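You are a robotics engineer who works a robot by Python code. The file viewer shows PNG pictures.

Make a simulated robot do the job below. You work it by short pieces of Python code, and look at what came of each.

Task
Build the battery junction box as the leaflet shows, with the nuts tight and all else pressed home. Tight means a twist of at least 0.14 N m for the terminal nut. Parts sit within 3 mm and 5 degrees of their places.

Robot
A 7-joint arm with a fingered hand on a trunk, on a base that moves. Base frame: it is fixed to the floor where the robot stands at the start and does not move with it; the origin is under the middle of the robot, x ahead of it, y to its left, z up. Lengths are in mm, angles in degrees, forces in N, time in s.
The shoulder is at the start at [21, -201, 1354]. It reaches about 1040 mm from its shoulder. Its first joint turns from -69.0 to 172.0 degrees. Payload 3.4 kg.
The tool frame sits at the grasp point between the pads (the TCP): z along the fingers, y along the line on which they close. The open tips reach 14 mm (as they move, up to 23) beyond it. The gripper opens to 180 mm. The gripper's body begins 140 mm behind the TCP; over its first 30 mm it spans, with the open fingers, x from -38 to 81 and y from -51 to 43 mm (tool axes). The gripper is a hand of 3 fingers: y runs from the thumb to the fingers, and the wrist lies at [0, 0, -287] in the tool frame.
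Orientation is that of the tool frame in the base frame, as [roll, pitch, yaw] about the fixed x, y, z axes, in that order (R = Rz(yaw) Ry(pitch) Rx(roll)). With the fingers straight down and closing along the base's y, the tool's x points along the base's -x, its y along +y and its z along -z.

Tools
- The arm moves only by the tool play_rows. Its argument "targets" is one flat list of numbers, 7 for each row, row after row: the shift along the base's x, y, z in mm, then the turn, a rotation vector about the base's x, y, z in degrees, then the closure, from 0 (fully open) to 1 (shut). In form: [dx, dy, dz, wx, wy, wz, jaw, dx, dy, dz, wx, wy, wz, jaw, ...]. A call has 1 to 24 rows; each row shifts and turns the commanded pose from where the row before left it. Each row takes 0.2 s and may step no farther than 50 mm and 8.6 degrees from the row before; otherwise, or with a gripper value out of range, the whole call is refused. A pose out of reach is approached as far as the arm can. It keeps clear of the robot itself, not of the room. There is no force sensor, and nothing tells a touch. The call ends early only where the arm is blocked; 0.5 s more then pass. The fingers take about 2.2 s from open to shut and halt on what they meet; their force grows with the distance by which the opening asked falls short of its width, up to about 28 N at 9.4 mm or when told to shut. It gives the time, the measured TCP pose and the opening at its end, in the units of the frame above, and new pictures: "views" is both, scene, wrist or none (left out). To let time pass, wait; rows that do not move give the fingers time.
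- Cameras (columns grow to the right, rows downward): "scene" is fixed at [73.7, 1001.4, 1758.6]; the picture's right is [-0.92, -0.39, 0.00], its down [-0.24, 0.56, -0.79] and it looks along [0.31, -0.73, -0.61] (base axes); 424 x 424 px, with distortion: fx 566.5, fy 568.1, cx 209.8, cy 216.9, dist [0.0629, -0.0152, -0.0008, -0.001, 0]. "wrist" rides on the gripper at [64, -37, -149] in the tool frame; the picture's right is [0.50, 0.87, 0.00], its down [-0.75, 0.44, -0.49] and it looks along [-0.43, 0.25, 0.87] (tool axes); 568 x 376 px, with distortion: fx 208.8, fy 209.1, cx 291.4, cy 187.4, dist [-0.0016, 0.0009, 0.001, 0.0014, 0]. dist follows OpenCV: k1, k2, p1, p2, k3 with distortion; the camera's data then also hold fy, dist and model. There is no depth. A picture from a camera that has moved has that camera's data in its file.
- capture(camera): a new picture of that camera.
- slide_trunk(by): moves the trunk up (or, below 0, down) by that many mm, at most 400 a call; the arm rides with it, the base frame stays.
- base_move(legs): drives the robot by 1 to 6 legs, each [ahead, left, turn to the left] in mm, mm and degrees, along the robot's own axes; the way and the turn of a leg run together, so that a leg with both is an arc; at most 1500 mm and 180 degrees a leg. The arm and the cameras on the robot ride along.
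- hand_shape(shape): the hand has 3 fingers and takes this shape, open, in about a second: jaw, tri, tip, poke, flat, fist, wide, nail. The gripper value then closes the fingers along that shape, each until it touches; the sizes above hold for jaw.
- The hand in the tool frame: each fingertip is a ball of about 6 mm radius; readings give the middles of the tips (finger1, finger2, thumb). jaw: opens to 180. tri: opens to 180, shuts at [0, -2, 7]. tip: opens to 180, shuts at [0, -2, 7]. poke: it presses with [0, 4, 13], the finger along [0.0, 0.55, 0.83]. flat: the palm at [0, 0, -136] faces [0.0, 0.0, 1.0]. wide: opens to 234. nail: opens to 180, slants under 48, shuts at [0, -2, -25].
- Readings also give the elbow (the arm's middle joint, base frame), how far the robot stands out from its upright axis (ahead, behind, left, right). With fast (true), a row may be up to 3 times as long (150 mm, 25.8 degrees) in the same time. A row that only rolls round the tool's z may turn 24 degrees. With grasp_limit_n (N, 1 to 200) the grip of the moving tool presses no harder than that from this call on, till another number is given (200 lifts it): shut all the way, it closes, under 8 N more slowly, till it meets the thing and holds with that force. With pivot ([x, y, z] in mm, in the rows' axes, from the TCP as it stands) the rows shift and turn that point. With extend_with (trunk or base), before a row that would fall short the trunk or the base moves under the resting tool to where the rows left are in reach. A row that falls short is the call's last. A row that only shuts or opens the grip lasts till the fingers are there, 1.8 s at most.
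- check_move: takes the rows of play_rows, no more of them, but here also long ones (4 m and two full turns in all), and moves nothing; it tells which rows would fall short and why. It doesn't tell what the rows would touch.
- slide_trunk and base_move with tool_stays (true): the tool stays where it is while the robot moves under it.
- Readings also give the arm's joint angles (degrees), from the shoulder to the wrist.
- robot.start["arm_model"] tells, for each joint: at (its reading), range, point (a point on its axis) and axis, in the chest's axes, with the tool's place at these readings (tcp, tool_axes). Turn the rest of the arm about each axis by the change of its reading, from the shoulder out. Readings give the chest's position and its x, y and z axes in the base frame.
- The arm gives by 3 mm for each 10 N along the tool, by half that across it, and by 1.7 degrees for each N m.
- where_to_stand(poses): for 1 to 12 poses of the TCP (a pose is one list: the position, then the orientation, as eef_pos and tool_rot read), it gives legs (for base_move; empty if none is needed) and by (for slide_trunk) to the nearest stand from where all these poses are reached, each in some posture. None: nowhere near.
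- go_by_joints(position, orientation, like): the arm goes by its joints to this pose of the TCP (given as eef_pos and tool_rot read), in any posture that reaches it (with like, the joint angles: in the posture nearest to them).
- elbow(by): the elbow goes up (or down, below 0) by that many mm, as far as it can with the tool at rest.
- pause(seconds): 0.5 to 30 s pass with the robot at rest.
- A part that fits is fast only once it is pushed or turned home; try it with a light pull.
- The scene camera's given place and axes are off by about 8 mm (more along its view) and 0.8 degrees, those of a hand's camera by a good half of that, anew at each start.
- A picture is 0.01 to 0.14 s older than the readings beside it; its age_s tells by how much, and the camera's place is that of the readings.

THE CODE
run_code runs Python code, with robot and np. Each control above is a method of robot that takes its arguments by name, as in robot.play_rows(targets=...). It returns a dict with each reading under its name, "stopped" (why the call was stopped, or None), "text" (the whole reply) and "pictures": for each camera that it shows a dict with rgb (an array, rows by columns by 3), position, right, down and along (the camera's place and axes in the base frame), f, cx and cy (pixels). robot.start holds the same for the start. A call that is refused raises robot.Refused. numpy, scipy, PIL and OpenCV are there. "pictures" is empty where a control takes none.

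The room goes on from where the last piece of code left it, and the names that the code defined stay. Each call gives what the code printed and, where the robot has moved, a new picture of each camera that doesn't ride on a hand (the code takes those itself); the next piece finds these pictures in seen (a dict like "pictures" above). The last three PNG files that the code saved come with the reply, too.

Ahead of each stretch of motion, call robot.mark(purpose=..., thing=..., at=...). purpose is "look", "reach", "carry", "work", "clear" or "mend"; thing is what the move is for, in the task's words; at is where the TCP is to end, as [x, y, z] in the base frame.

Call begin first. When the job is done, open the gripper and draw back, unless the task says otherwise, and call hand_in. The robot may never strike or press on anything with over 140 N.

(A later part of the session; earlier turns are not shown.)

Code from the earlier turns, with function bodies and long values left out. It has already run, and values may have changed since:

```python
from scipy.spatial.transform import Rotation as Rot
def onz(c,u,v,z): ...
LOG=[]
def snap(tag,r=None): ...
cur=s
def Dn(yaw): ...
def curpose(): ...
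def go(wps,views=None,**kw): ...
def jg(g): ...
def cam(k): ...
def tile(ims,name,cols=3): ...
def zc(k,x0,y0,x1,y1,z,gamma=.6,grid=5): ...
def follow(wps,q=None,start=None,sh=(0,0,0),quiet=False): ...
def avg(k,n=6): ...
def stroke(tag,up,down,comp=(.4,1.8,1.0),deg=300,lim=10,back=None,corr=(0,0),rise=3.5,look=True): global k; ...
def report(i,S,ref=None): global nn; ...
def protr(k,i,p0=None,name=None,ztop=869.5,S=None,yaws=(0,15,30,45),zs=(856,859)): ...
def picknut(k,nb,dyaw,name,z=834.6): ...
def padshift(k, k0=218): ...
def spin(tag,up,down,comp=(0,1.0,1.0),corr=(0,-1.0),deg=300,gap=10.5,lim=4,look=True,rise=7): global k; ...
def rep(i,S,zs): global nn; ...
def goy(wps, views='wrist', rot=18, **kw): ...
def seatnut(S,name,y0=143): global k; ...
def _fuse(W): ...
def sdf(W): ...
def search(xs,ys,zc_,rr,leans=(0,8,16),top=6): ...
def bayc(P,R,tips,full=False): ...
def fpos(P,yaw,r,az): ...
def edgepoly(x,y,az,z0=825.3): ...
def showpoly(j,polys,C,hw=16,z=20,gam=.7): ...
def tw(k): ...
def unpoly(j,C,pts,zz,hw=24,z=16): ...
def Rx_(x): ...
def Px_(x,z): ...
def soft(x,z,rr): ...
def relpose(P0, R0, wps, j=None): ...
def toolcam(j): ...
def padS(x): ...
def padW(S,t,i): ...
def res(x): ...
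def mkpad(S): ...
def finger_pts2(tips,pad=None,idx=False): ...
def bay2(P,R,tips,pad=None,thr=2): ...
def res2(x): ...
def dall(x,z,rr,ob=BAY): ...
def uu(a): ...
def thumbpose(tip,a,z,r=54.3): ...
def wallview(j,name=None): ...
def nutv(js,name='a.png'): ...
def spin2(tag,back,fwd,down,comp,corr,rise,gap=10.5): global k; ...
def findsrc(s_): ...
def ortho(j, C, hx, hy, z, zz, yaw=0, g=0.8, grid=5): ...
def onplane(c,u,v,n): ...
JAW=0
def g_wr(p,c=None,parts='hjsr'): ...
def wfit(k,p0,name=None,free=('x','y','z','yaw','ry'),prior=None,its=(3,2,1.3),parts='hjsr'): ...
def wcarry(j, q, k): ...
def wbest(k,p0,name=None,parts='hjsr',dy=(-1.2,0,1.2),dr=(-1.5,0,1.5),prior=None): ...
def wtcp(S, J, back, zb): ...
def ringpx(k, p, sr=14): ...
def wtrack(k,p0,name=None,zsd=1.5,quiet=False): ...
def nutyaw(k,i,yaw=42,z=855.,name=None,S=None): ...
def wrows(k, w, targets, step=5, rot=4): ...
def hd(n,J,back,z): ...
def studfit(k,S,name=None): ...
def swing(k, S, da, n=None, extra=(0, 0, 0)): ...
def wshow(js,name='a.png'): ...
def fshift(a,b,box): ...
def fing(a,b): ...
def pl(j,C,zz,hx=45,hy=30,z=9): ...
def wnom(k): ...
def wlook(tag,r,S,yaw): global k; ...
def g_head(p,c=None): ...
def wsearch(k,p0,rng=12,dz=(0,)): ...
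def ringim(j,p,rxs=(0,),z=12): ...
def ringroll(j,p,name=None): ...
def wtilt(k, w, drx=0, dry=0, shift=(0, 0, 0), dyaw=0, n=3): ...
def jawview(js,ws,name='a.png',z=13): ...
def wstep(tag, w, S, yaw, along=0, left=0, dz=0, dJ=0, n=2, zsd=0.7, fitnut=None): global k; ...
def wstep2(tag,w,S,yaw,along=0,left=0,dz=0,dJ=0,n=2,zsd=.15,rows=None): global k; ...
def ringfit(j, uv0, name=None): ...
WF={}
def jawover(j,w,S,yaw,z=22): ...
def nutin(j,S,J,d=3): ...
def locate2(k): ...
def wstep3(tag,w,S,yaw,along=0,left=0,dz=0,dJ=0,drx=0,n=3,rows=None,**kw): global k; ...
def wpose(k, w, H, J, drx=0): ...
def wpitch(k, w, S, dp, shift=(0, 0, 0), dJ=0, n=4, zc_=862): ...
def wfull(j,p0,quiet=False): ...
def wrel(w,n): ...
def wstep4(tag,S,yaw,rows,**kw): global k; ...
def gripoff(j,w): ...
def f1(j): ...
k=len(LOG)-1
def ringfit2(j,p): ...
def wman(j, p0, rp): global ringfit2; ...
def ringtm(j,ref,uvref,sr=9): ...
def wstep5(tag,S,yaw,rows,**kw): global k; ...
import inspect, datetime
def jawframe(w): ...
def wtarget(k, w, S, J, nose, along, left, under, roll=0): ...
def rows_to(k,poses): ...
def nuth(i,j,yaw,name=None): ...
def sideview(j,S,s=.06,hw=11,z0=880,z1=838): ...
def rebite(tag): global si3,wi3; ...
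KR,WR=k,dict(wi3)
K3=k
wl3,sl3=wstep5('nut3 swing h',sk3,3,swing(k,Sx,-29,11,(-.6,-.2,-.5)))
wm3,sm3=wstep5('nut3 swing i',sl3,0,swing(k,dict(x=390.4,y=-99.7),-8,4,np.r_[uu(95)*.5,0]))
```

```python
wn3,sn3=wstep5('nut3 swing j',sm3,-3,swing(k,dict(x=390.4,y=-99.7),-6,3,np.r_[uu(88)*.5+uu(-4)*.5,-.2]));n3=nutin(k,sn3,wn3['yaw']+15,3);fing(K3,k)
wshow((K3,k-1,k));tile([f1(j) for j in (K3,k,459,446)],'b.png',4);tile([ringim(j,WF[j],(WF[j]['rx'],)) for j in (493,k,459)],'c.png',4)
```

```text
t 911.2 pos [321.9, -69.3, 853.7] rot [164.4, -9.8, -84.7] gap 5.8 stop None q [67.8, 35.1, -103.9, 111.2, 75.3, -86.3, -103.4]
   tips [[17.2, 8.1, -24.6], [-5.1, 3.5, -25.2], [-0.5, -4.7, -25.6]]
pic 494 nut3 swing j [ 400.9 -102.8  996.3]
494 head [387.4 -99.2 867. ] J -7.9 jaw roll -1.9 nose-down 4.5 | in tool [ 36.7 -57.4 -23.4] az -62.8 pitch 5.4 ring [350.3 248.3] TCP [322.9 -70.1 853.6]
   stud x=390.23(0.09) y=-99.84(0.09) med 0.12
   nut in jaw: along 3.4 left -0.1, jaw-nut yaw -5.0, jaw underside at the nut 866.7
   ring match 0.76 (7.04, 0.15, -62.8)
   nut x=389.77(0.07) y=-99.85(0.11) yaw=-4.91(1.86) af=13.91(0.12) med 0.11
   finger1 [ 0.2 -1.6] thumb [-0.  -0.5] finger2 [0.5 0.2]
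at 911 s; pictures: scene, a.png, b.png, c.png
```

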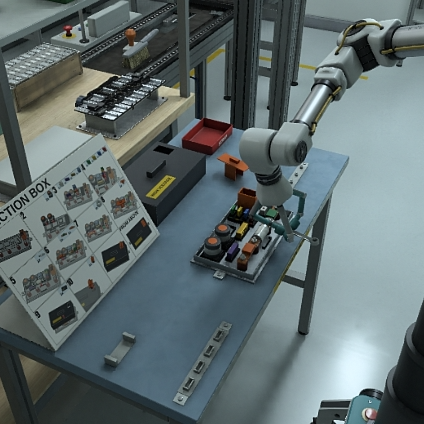

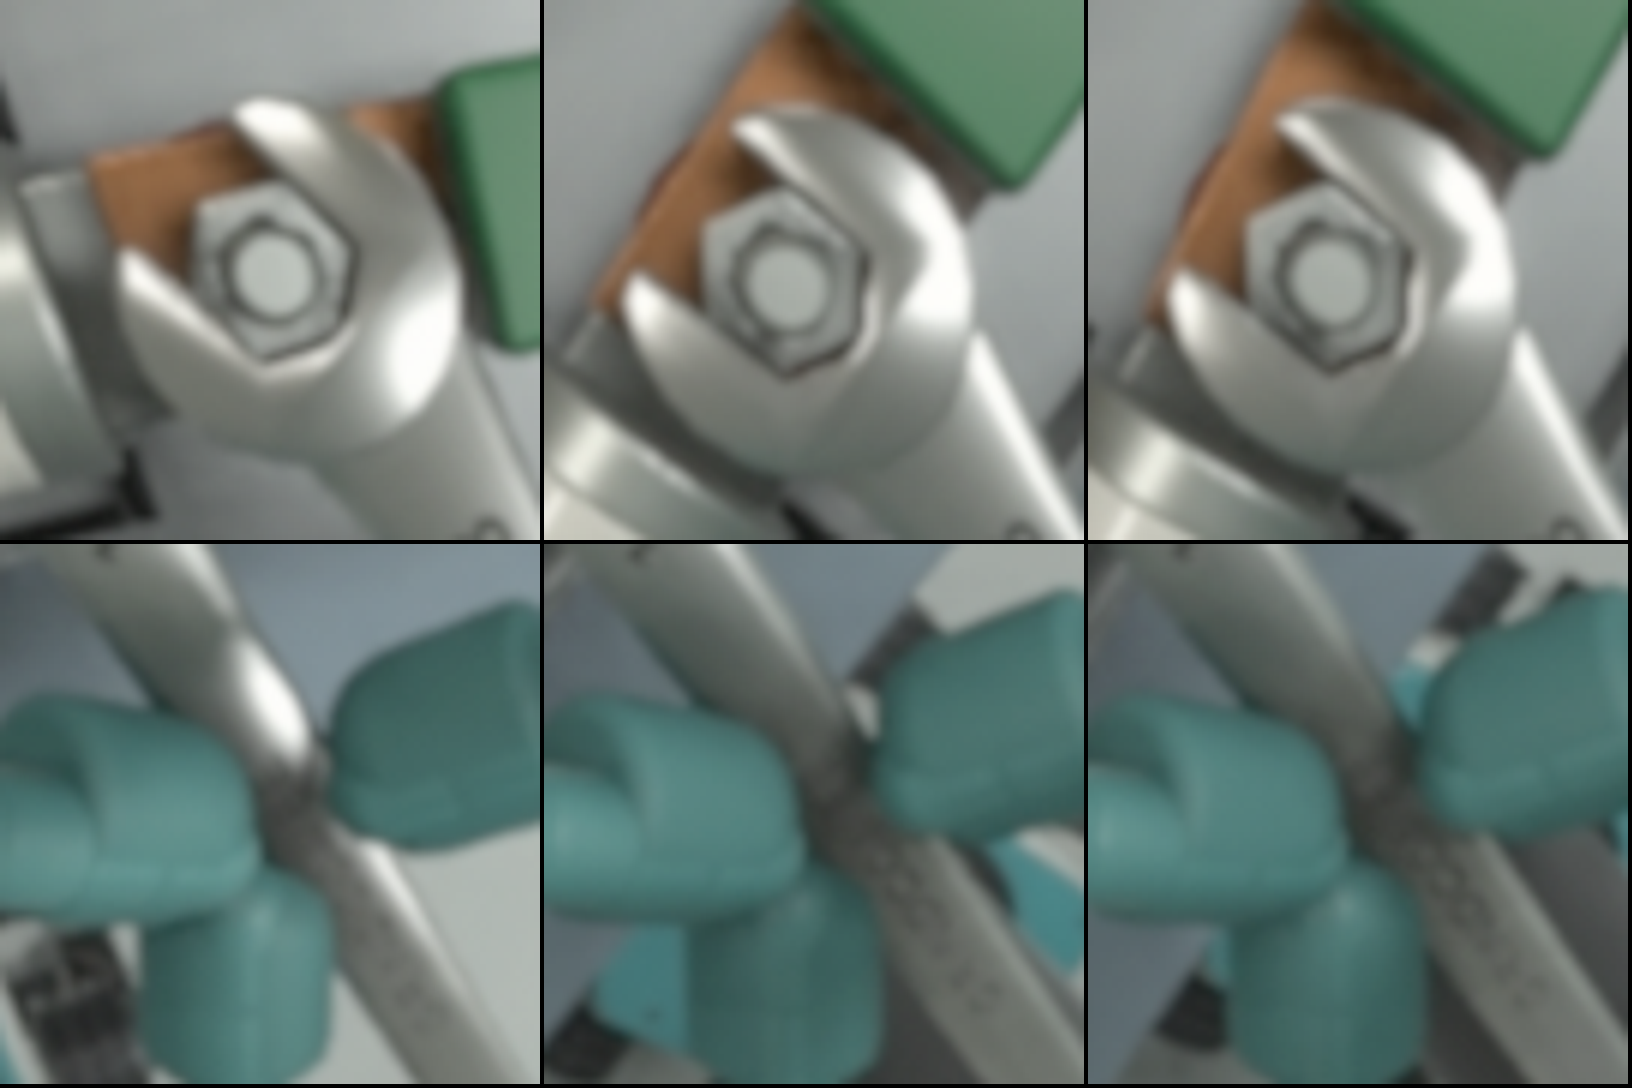

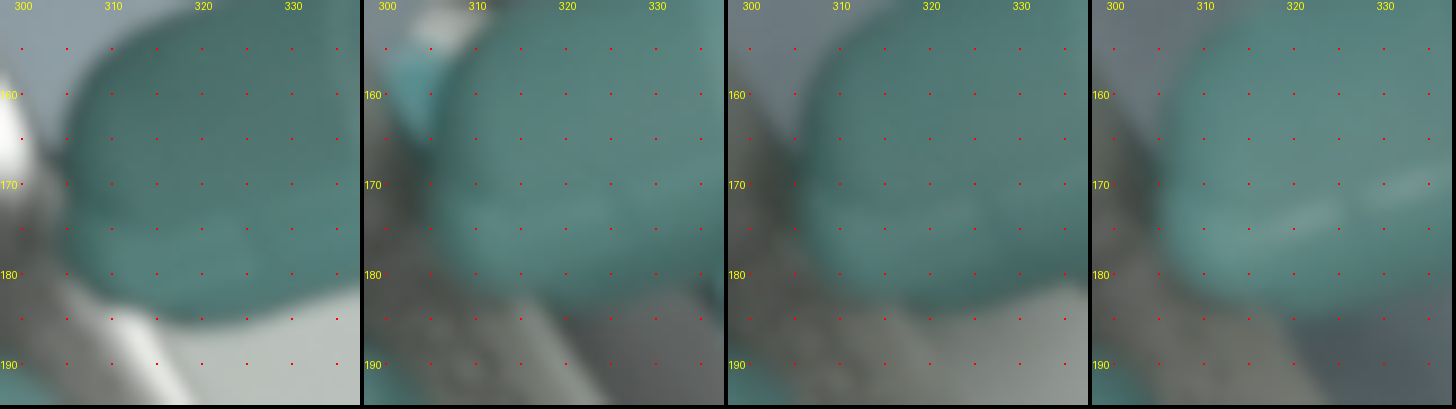

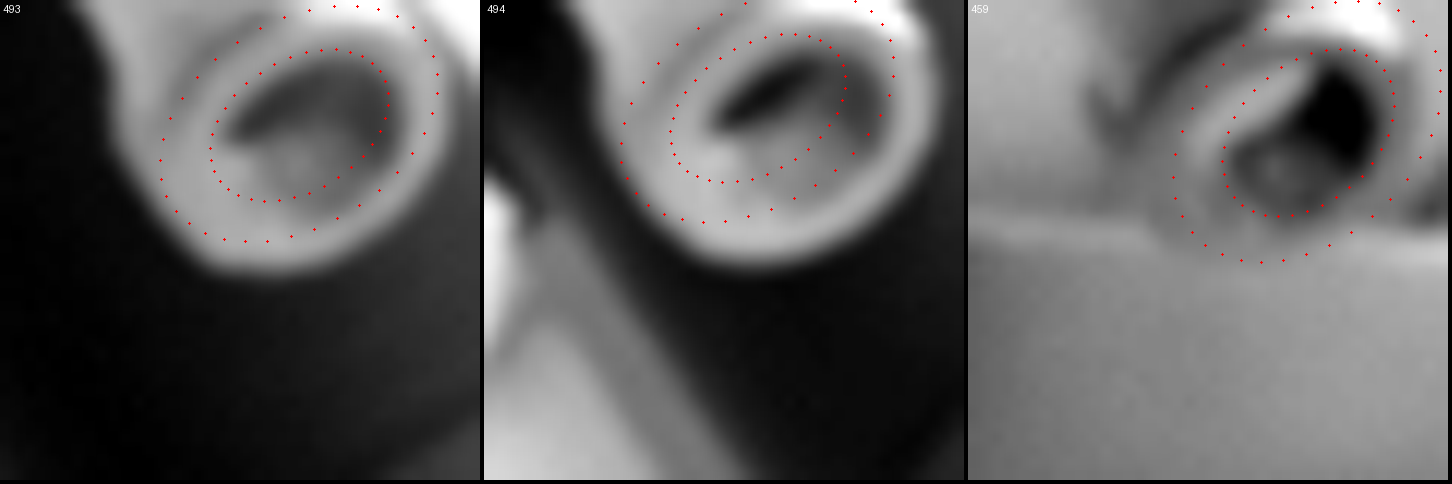

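```python
rows=swing(k,dict(x=390.4,y=-99.7),-7,4,np.r_[uu(82)*.6+uu(-10)*.3,-.2])
wo3,so3=wstep5('nut3 swing k',sn3,-10,rows);n3=nutin(k,so3,wo3['yaw']+15,3);fing(K3,k)
wshow((K3,k-1,k));tile([f1(j) for j in (K3,k,459,446)],'b.png',4);tile([ringim(j,WF[j],(WF[j]['rx'],)) for j in (494,k,459)],'c.png',4)
```

```text
t 912.3 pos [325.6, -61.2, 852.5] rot [164.2, -10.0, -91.7] gap 5.7 stop None q [67.0, 34.6, -102.2, 109.3, 77.0, -85.7, -98.4]
   tips [[17.3, 8.1, -23.2], [-4.1, 3.1, -24.7], [-0.5, -4.7, -25.6]]
pic 495 nut3 swing k [ 401.8 -103.5  996.1]
495 head [387.1 -99.  856.5] J -19.7 jaw roll -0.5 nose-down 11.2 | in tool [ 35.3 -60.6 -14.3] az -59.9 pitch -2.5 ring [342.1 262.5] TCP [326. -62. 853.]
   stud x=390.29(0.10) y=-100.02(0.11) med 0.17
   nut in jaw: along 2.4 left 0.1, jaw-nut yaw -9.7, jaw underside at the nut 855.9
   ring match 0.57 (0.95, 2.31, -59.9)
   nut x=389.78(0.09) y=-99.93(0.11) yaw=-10.54(1.96) af=14.06(0.12) med 0.09
   finger1 [ 0.9 -3.4] thumb [ 0.6 -0.3] finger2 [ 1.8 -0.1]
at 912 s; pictures: scene, a.png, b.png, c.png
```

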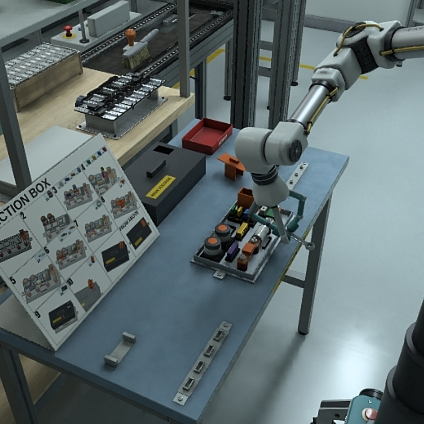

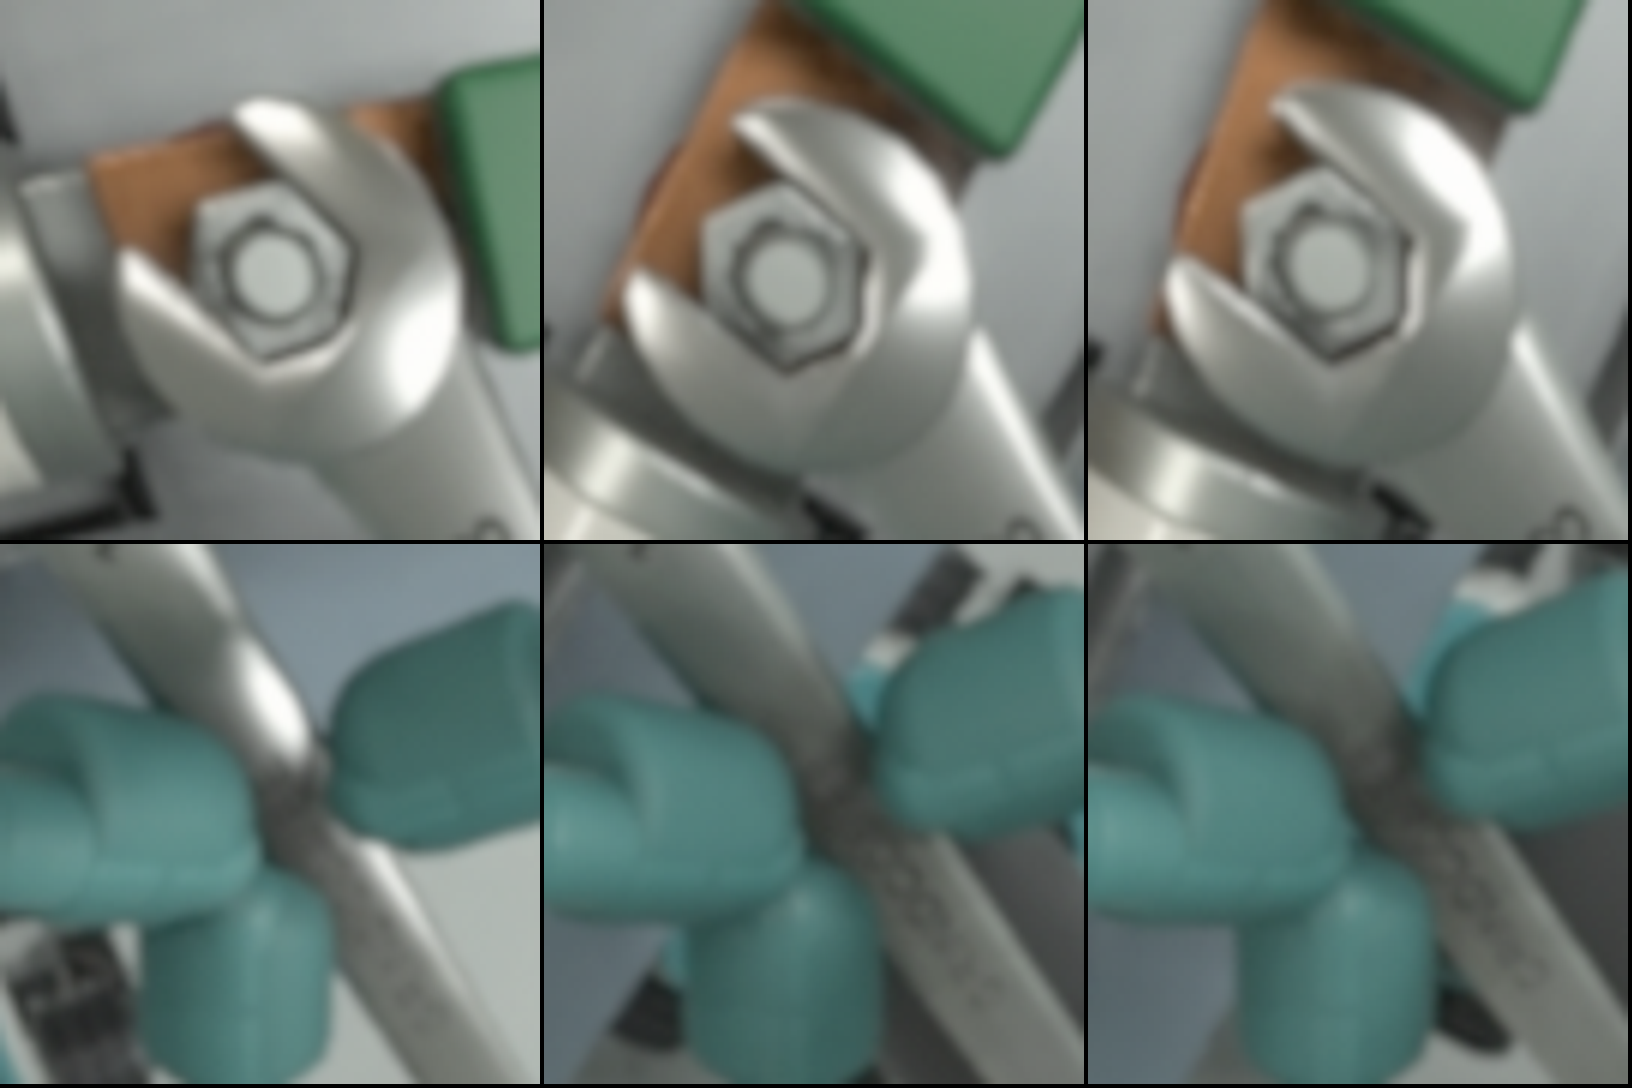

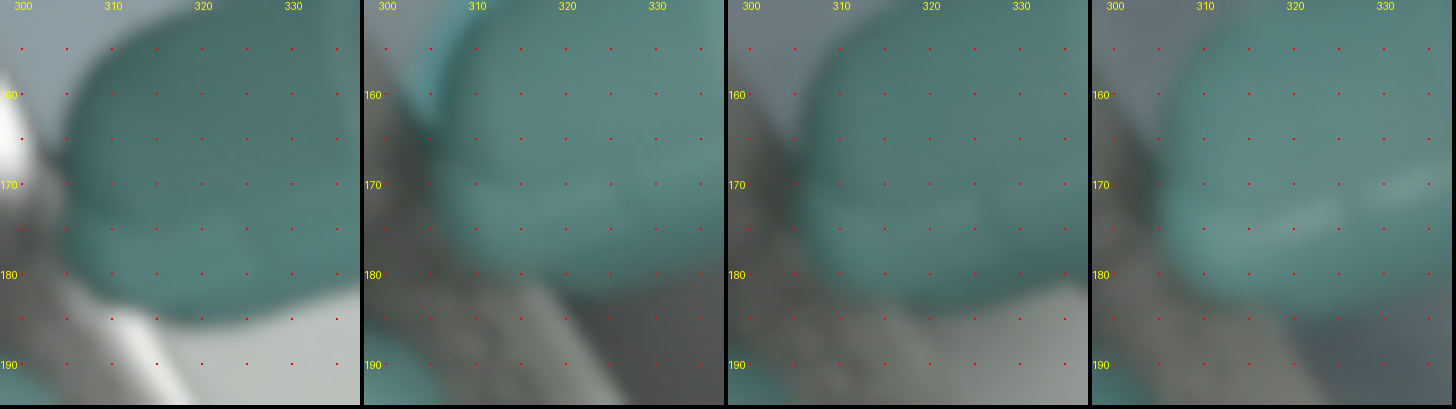

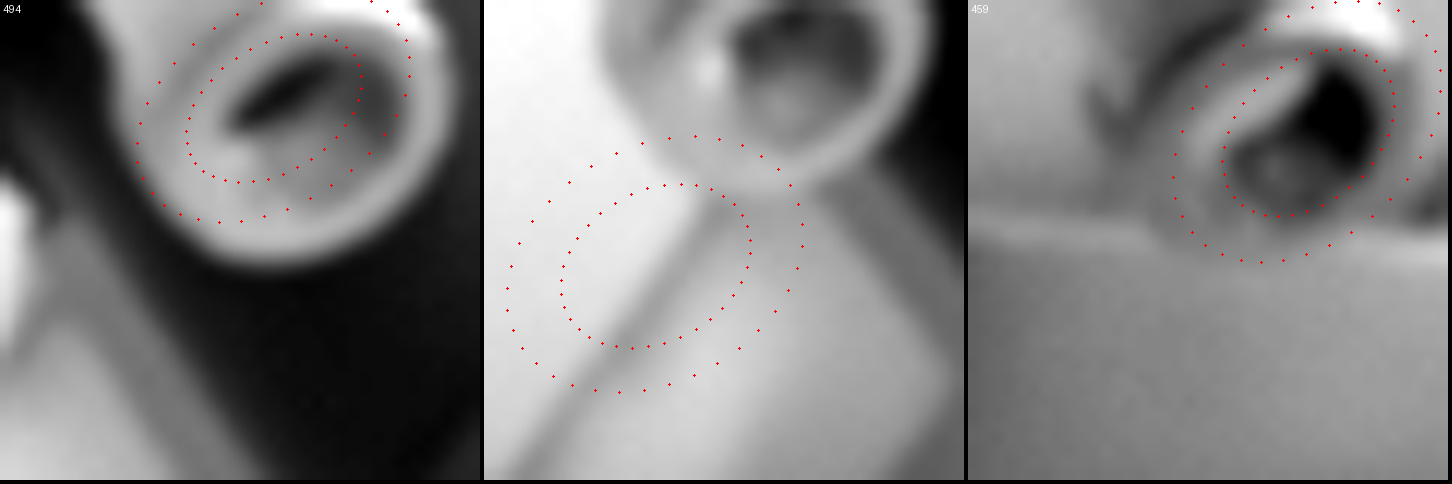

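```python
for nm,a,js in (('nut4',414,(415,416,417,418,419,420,421)),('nut1',443,(444,445,446,447,448)),('nut2',456,(457,458,459,460,461)),('nut3',491,(492,493,494,495))):
    print(nm)
    for j in js:
        print('  ',j,LOG[j]['tag'],gripoff(j,WF[j]) if j in WF else '',end=' ');fing(a,j)
tile([zc(j,225,135,345,235,4,.7,0) for j in (414,419,443,446,456,459,491,495)],'a.png',4)
```

```text
nut4
   415 nut4 swing 6 (6.14, -0.11, -61.3)    finger1 [ 0.5 -0.2] thumb [0.3 0.1] finger2 [ 0.5 -0.1]
   416 nut4 swing 12 (6.53, -0.31, -60.9)    finger1 [ 0.3 -0. ] thumb [ 0.3 -0. ] finger2 [ 0.5 -0.2]
   417 nut4 swing 20 (6.74, -0.21, -61.6)    finger1 [ 0.4 -0. ] thumb [ 0.3 -0.1] finger2 [ 0.9 -0.3]
   418 nut4 swing 32 (6.98, 0.23, -62.3)    finger1 [ 0.6 -0.8] thumb [ 0.6 -0.4] finger2 [ 1.1 -0.7]
   419 nut4 swing 44 (7.16, 0.29, -63.7)    finger1 [ 0.9 -1.8] thumb [ 0.8 -0.2] finger2 [ 1.4 -0.9]
   420 nut4 eased (7.07, 0.46, -61.0)    finger1 [ 0.3 -0.6] thumb [ 0.7 -0.4] finger2 [ 0.6 -0.8]
   421 off nut4 (6.51, 0.33, -60.9)    finger1 [ 0.2 -0.7] thumb [ 0.7 -0.3] finger2 [ 0.5 -0.7]
nut1
   444 nut1 swing 30 (6.59, 0.21, -62.0)    finger1 [ 0.1 -0.4] thumb [0.1 0.1] finger2 [ 0.3 -0.1]
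   445 nut1 swing 44 (6.77, 0.5, -63.9)    finger1 [ 0.5 -1.4] thumb [0.2 0.1] finger2 [ 0.8 -0.4]
   446 nut1 swing 52 (7.33, 0.85, -64.3)    finger1 [ 0.7 -2. ] thumb [0.1 0.2] finger2 [ 1.  -0.5]
   447 nut1 eased (6.58, 0.61, -61.2)    finger1 [-0.2 -0.5] thumb [0.1 0.1] finger2 [ 0.1 -0.2]
   448 off nut1 (6.1, 0.13, -61.3)    finger1 [-0.4 -0.3] thumb [ 0. -0.] finger2 [ 0.1 -0.3]
nut2
   457 nut2 swing (6.34, 0.8, -62.1)    finger1 [-0.1 -0.2] thumb [0.  0.1] finger2 [ 1.9 -0.6]
   458 nut2 swing b (7.48, 0.7, -63.7)    finger1 [ 0.8 -0.4] thumb [1.4 0.6] finger2 [ 2.  -0.5]
   459 nut2 swing c (8.36, 0.64, -64.0)    finger1 [ 1.  -1.2] thumb [-0.3  0.3] finger2 [ 2.1 -0.5]
   460 nut2 eased (6.89, 0.92, -62.0)    finger1 [-0.1  1.2] thumb [1.4 0.5] finger2 [ 1.4 -0.5]
   461 off nut2     finger1 [-0.3  0.5] thumb [-0.  -0.1] finger2 [ 1.4 -0.5]
nut3
   492 nut3 swing h (6.99, 0.94, -63.4)    finger1 [-0.3 -0.9] thumb [-0.3 -0.8] finger2 [0.  0.5]
   493 nut3 swing i (7.52, -0.03, -63.3)    finger1 [ 0.4 -1.4] thumb [-0.2 -0.6] finger2 [0.9 0.6]
   494 nut3 swing j (7.04, 0.15, -62.8)    finger1 [ 0.2 -1.6] thumb [-0.  -0.5] finger2 [0.5 0.2]
   495 nut3 swing k (0.95, 2.31, -59.9)    finger1 [ 0.9 -3.4] thumb [ 0.6 -0.3] finger2 [ 1.8 -0.1]
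at 912 s; pictures: a.png
```

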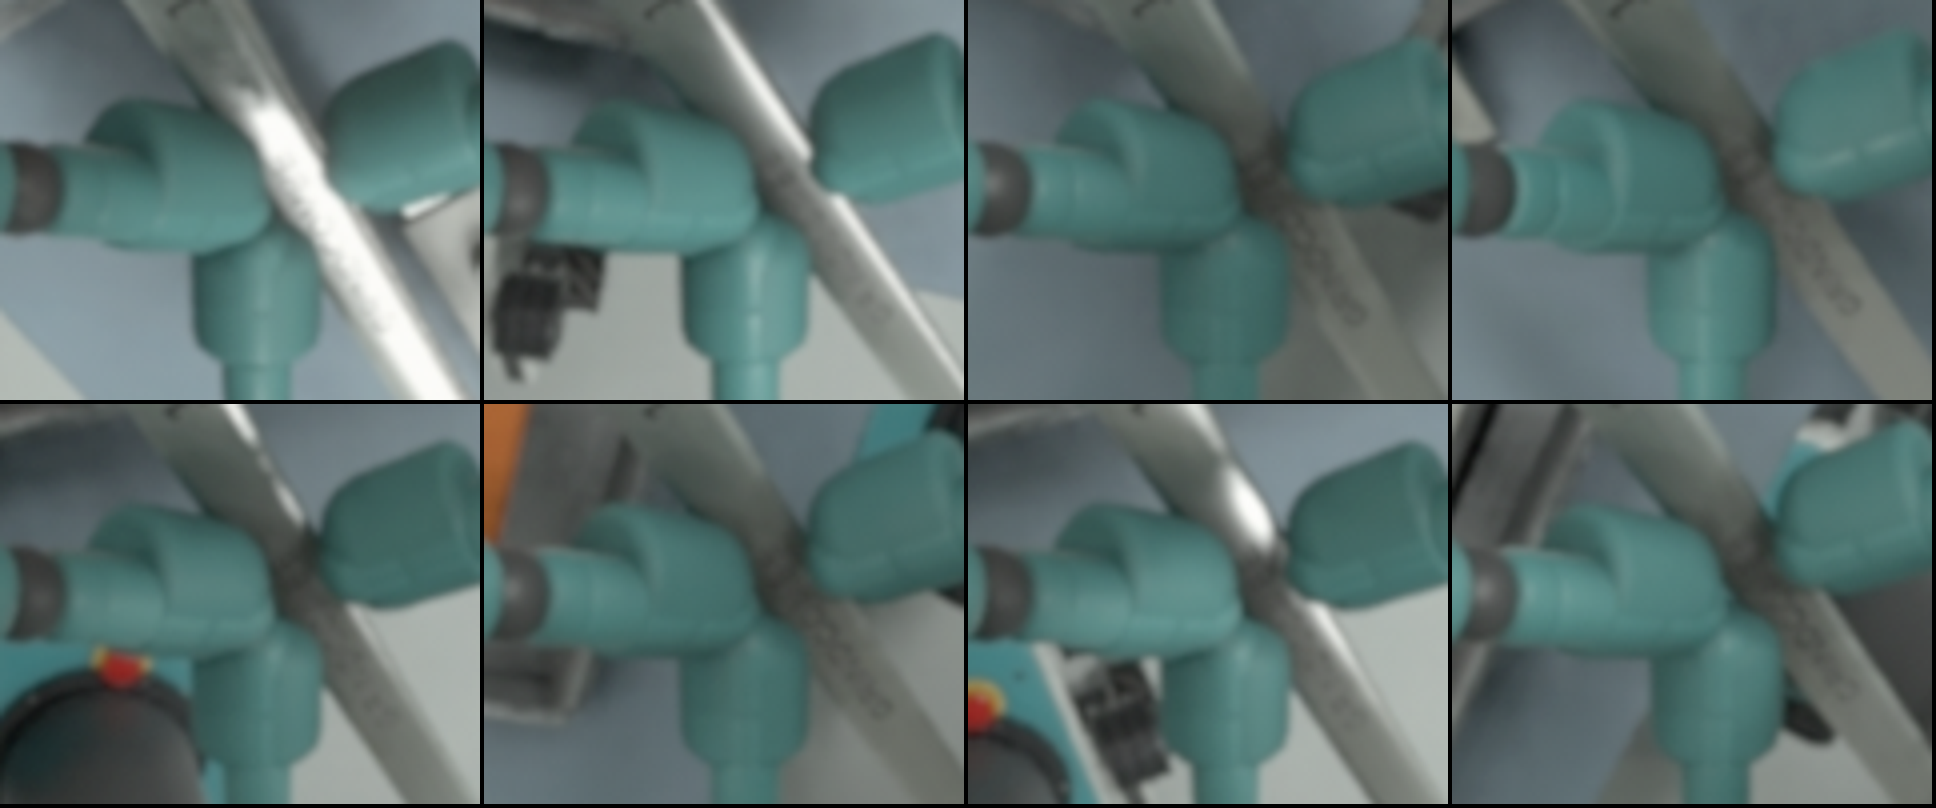

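```python
robot.mark(purpose="clear",thing="terminal nut",at=[308,-66,860])
rows=swing(k,dict(x=390.4,y=-99.7),6.6,3,np.r_[uu(82)*-1.2,.5])
d=-uu(-10.5)
rows+=[[d[0]*b,d[1]*b,dz,0,0,0,JAW] for b,dz in ((3,.4),(4,.6),(4,.8),(4,1.5),(2,4))]
wp3,sp3=wstep5('off nut3 final',so3,-10,rows);n3=nutyaw(k,2,-10,name='c.png');fing(K3,k)
tile([ringim(KR,WR,(WR['rx'],)),ringim(k,wp3,(WR['rx'],))],'b.png',2);zc(k,175,20,375,290,4,.7,0).save('a.png')
```

```text
t 914.4 pos [306.8, -64.1, 860.9] rot [164.3, -9.9, -85.3] gap 0.1 stop None q [67.5, 35.9, -103.6, 114.2, 74.9, -87.1, -100.6]
   tips [[6.6, 2.9, -24.2], [-3.6, 4.1, -23.5], [0.2, -4.3, -24.7]]
pic 496 off nut3 final [ 386.4  -98.4 1003.6]
496 head [365.3 -97.1 860.8] J -11.9 jaw roll 0.9 nose-down 15.9 | in tool [ 36.5 -54.8  -9. ] az -62.5 pitch -6.8 ring [357.6 266.1] TCP [307.2 -64.7 860.6]
   stud x=389.96(0.09) y=-99.72(0.09) med 0.14
   nut in jaw: along 23.6 left 2.6, jaw-nut yaw -1.8, jaw underside at the nut 854.1
   ring match 0.49 (7.89, -1.32, -62.5)
496 x=390.21(0.05) y=-99.88(0.07) yaw=-10.25(1.59) af=12.92(0.09) med 0.10
   finger1 [2.2 6.7] thumb [2.8 0. ] finger2 [ 2.2 -0.7]
at 914 s; pictures: scene, c.png, b.png, a.png
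```

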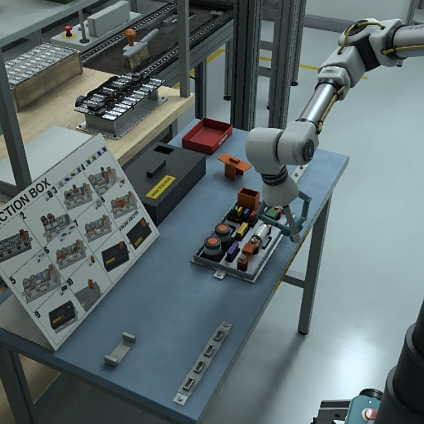

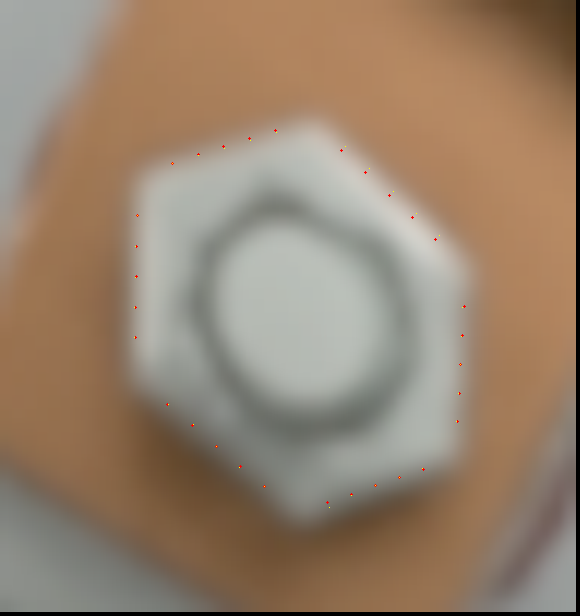

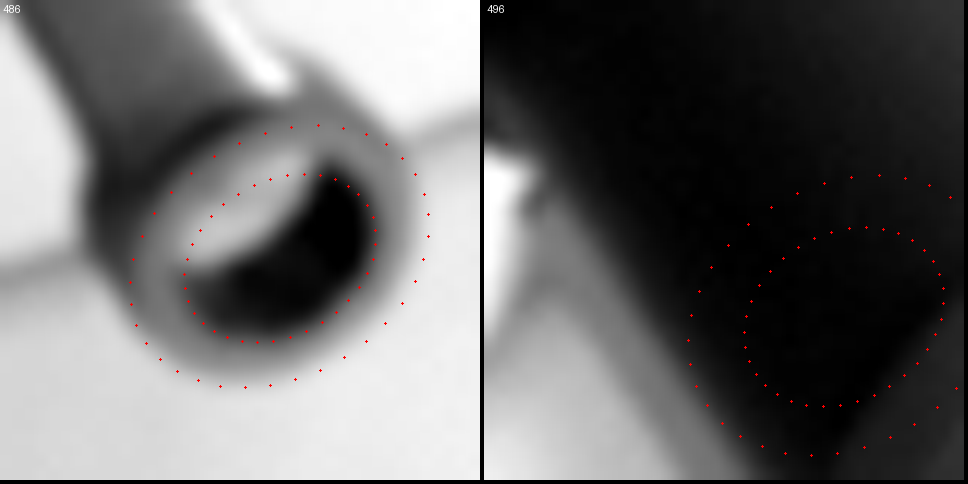

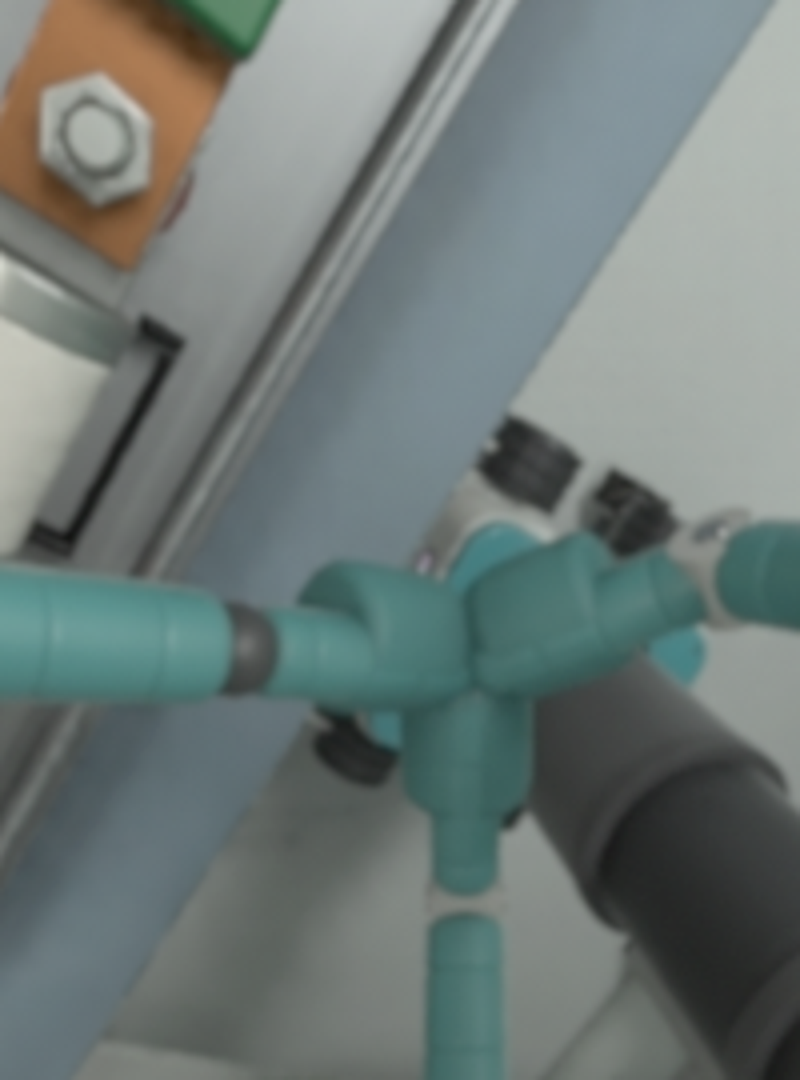

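```python
zc(k,0,0,568,376,3,.7,0).save('a.png')
sc=robot.capture(camera='scene');sc=sc['pictures']['scene'] if 'pictures' in sc else sc
acc=np.mean([robot.capture(camera='scene')['pictures']['scene']['rgb'].astype('f4') for i in range(6)],0)
SC1=dict(sc,rgb=acc.astype('u1'))
zc(SC1,180,130,424,424,5,.7,0).save('b.png')
```

```text
at 914 s; pictures: a.png, b.png
```

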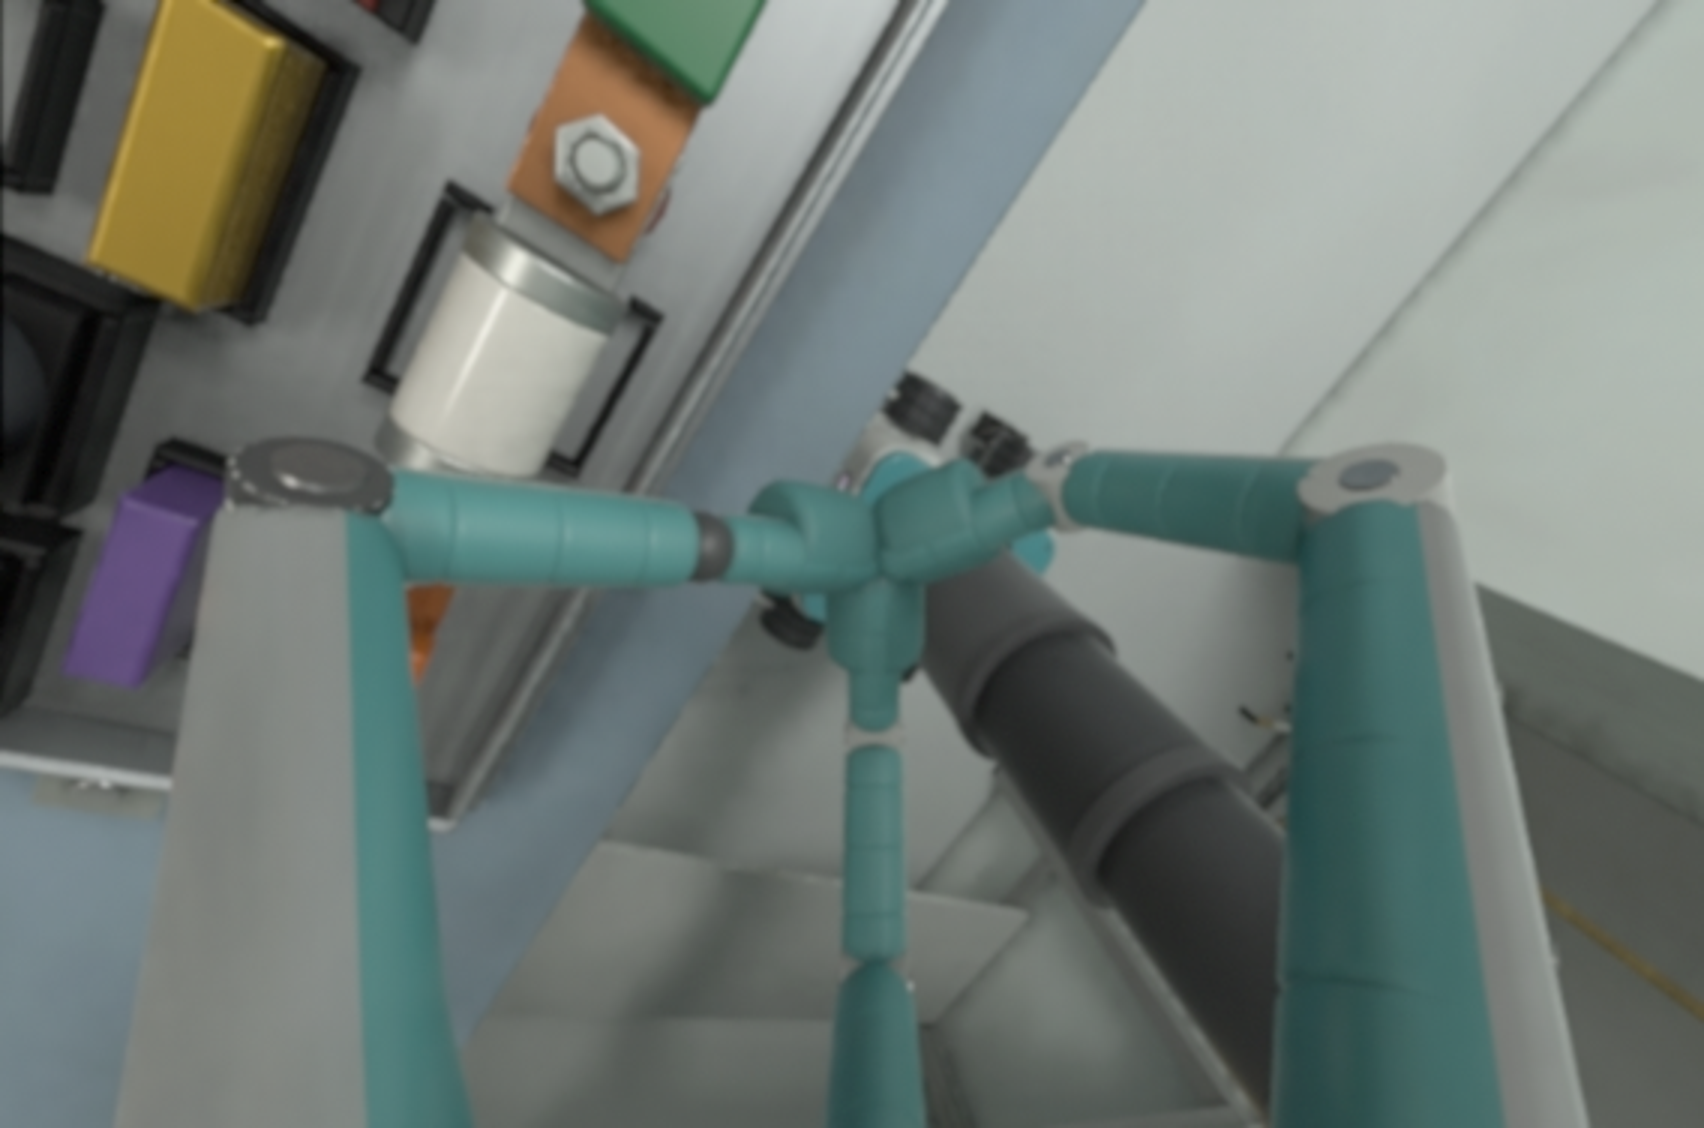

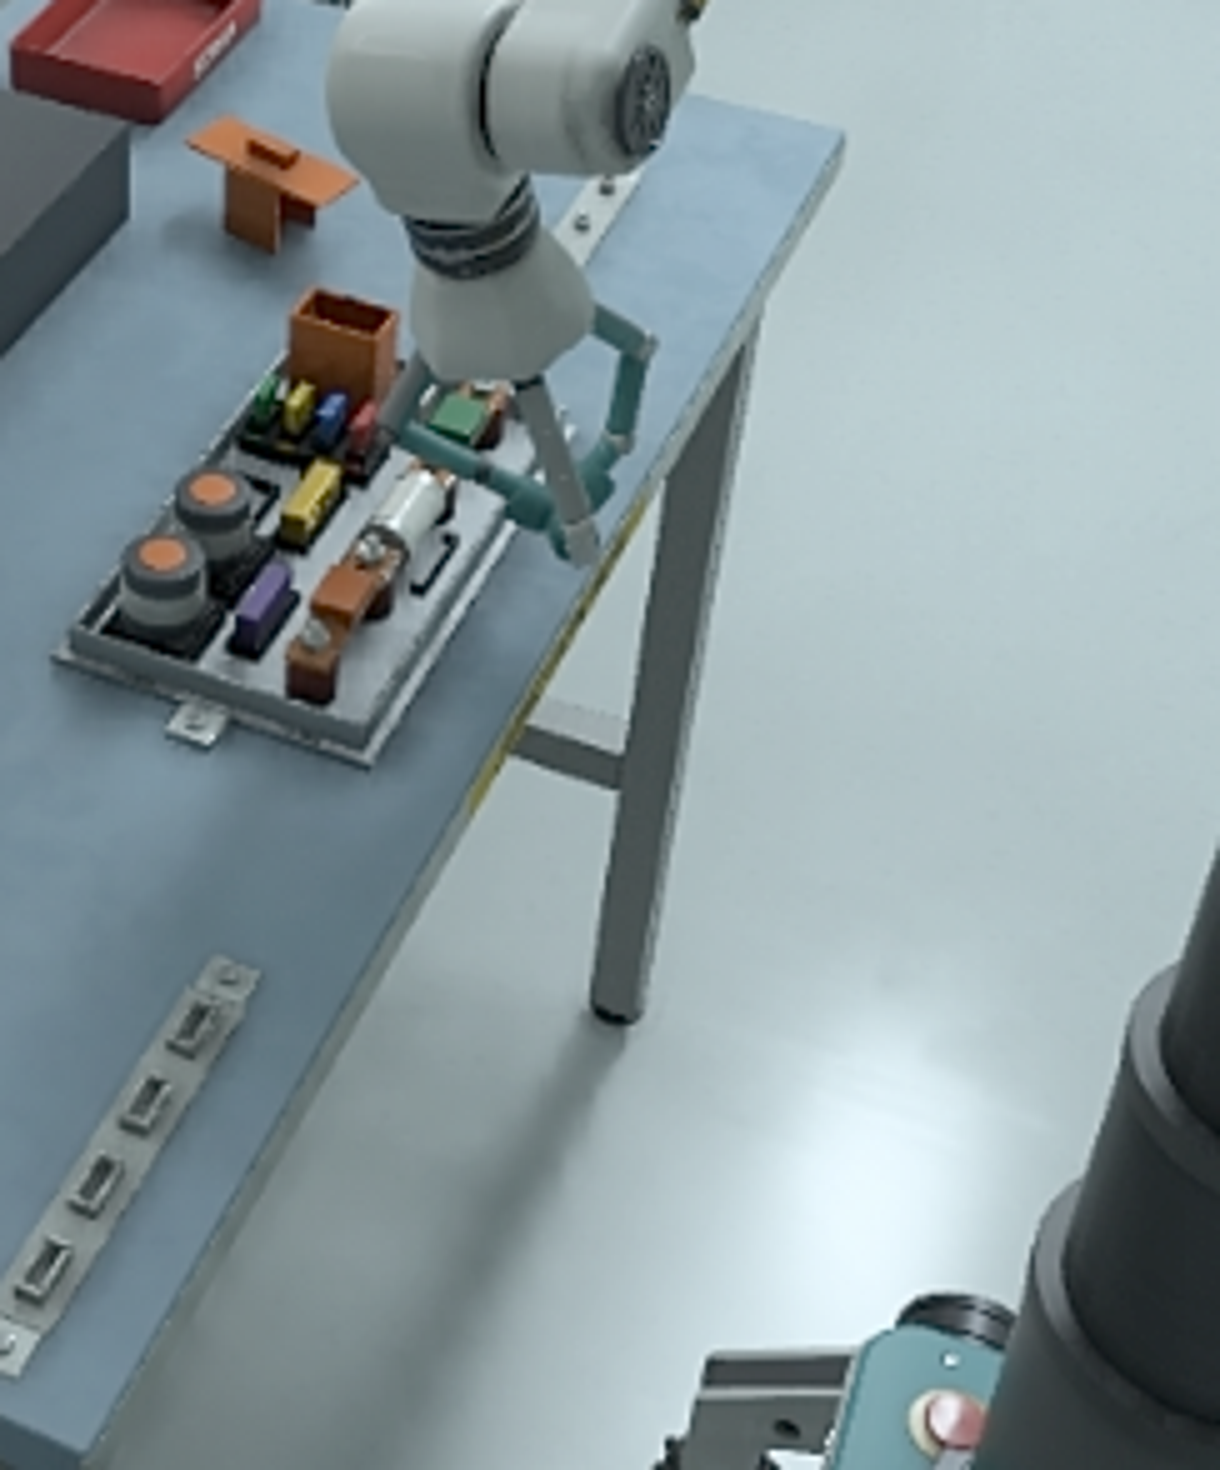

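```python
P,R=curpose();print(P)
Rt=Dn(95)
print(np.round(Rot.from_matrix(Rt).as_euler('xyz',degrees=True),1))
follow([('look',np.array([185,-70,885.]),Rt)])
```

```text
[306.8 -64.1 860.9]
[180.   0.  95.]
  look         [   1.   41.  -52.  144.   26. -108.   63.] err 0.3
at 914 s; pictures: none, as the robot has not moved
```

```python
Pt=np.array([190,-75,885.]);follow([('look',Pt,R)])
robot.mark(purpose="mend",thing="wrench",at=Pt.tolist())
r=go([(Pt,None,jg(70),32)],'wrist',grasp_limit_n=15);snap('look for wrench',r);k=len(LOG)-1;avg(k,6)
zc(k,0,0,568,376,3,.7,0).save('a.png')
```

```text
look         [  65.   44. -107.  135.   68.  -89.  -87.] err 0.0
t 915.7 pos [191.6, -75.9, 886.8] rot [164.6, -9.7, -85.2] gap 63.9 stop None q [65.4, 42.9, -107.8, 135.3, 68.2, -89.2, -85.9]
   tips [[33.8, 20.1, -2.5], [-33.8, 20.4, -3.1], [-0.2, -38.5, -4.1]]
pic 497 look for wrench [ 267.  -109.4 1029.8]
at 916 s; pictures: scene, a.png
```

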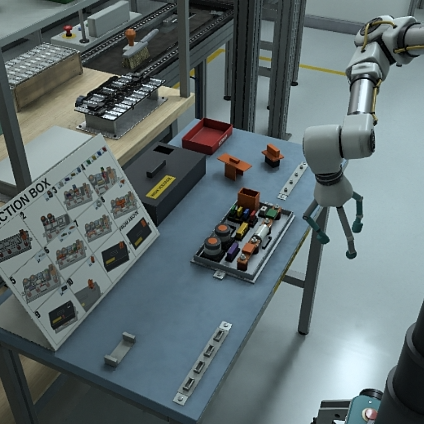

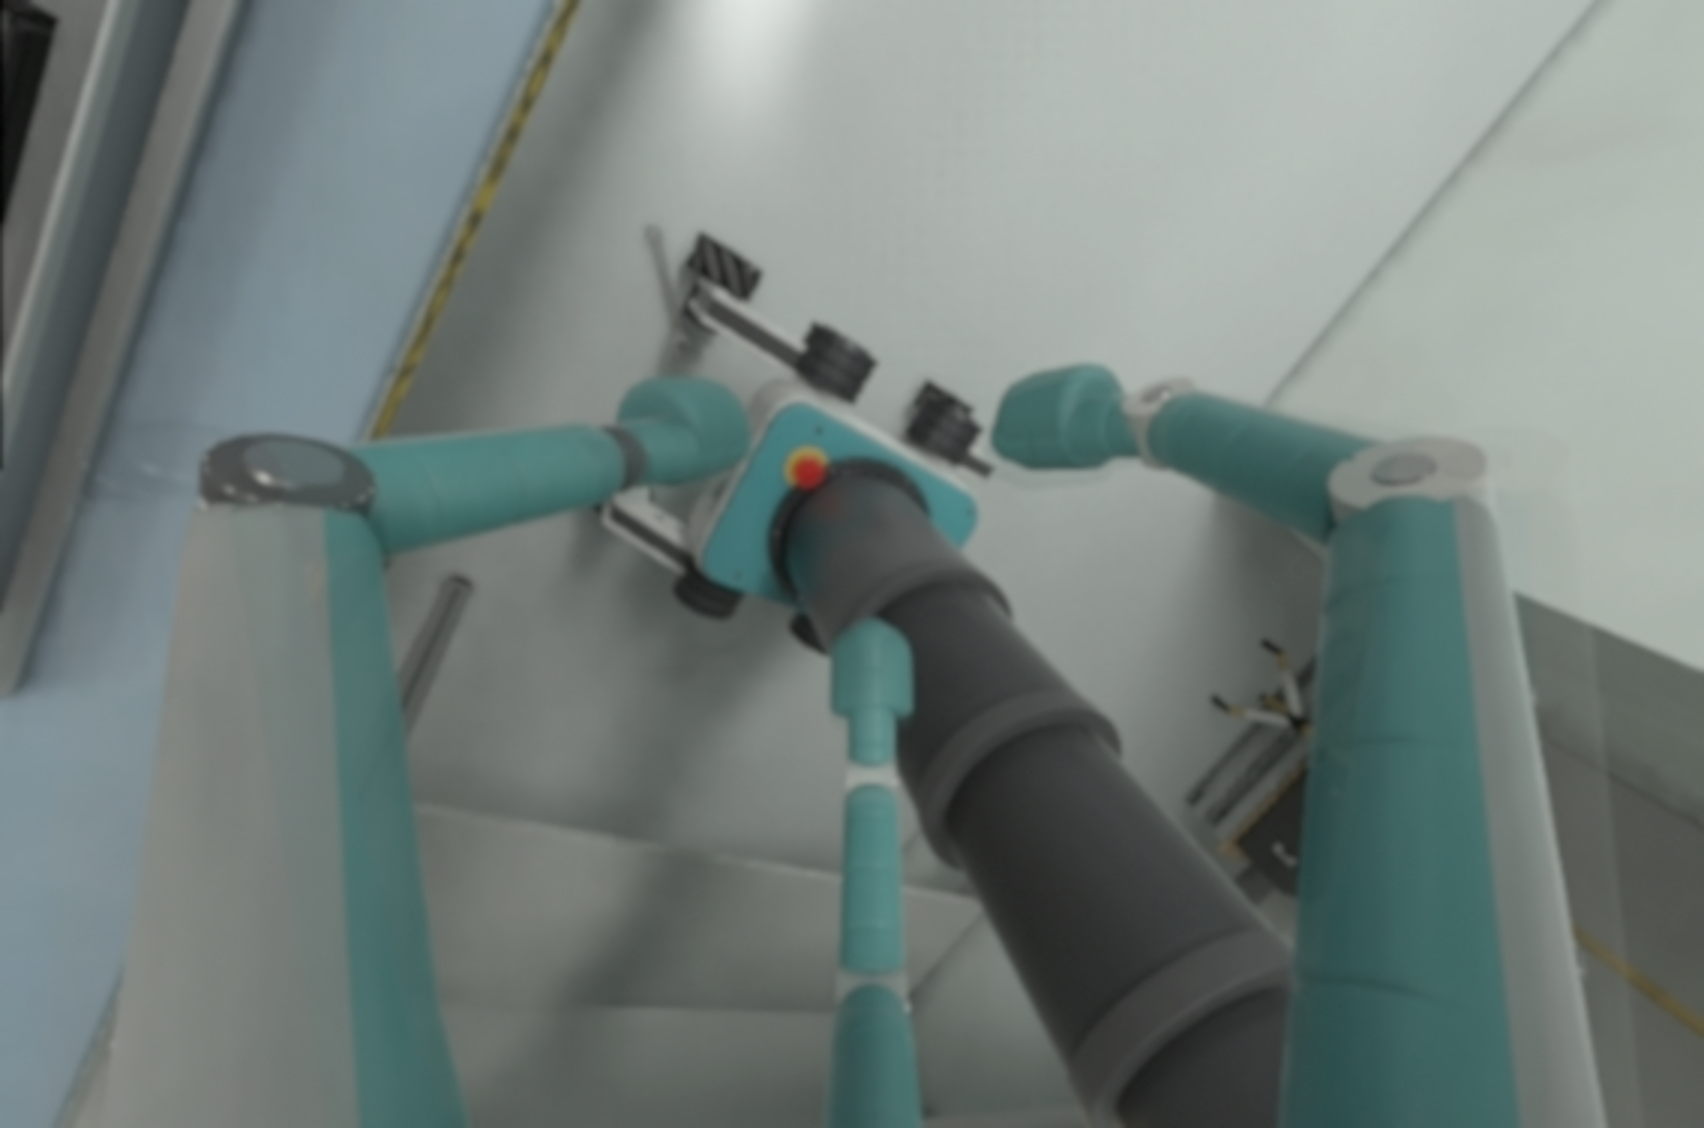

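```python
r=robot.capture(camera='wrist');avg(k,8)
zc(k,195,60,275,135,14,.8,5).save('a.png')
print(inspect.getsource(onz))
c=cam(k)
for uv in ((217.5,77.5),(228,114)): print(uv,onz(c,uv,4))
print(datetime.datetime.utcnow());print(cur['text'])
```

```text
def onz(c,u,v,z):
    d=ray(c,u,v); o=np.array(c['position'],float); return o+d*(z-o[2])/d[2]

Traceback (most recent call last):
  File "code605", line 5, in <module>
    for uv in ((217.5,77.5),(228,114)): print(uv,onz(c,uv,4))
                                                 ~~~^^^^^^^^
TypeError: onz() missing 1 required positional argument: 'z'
at 916 s; pictures: a.png
```

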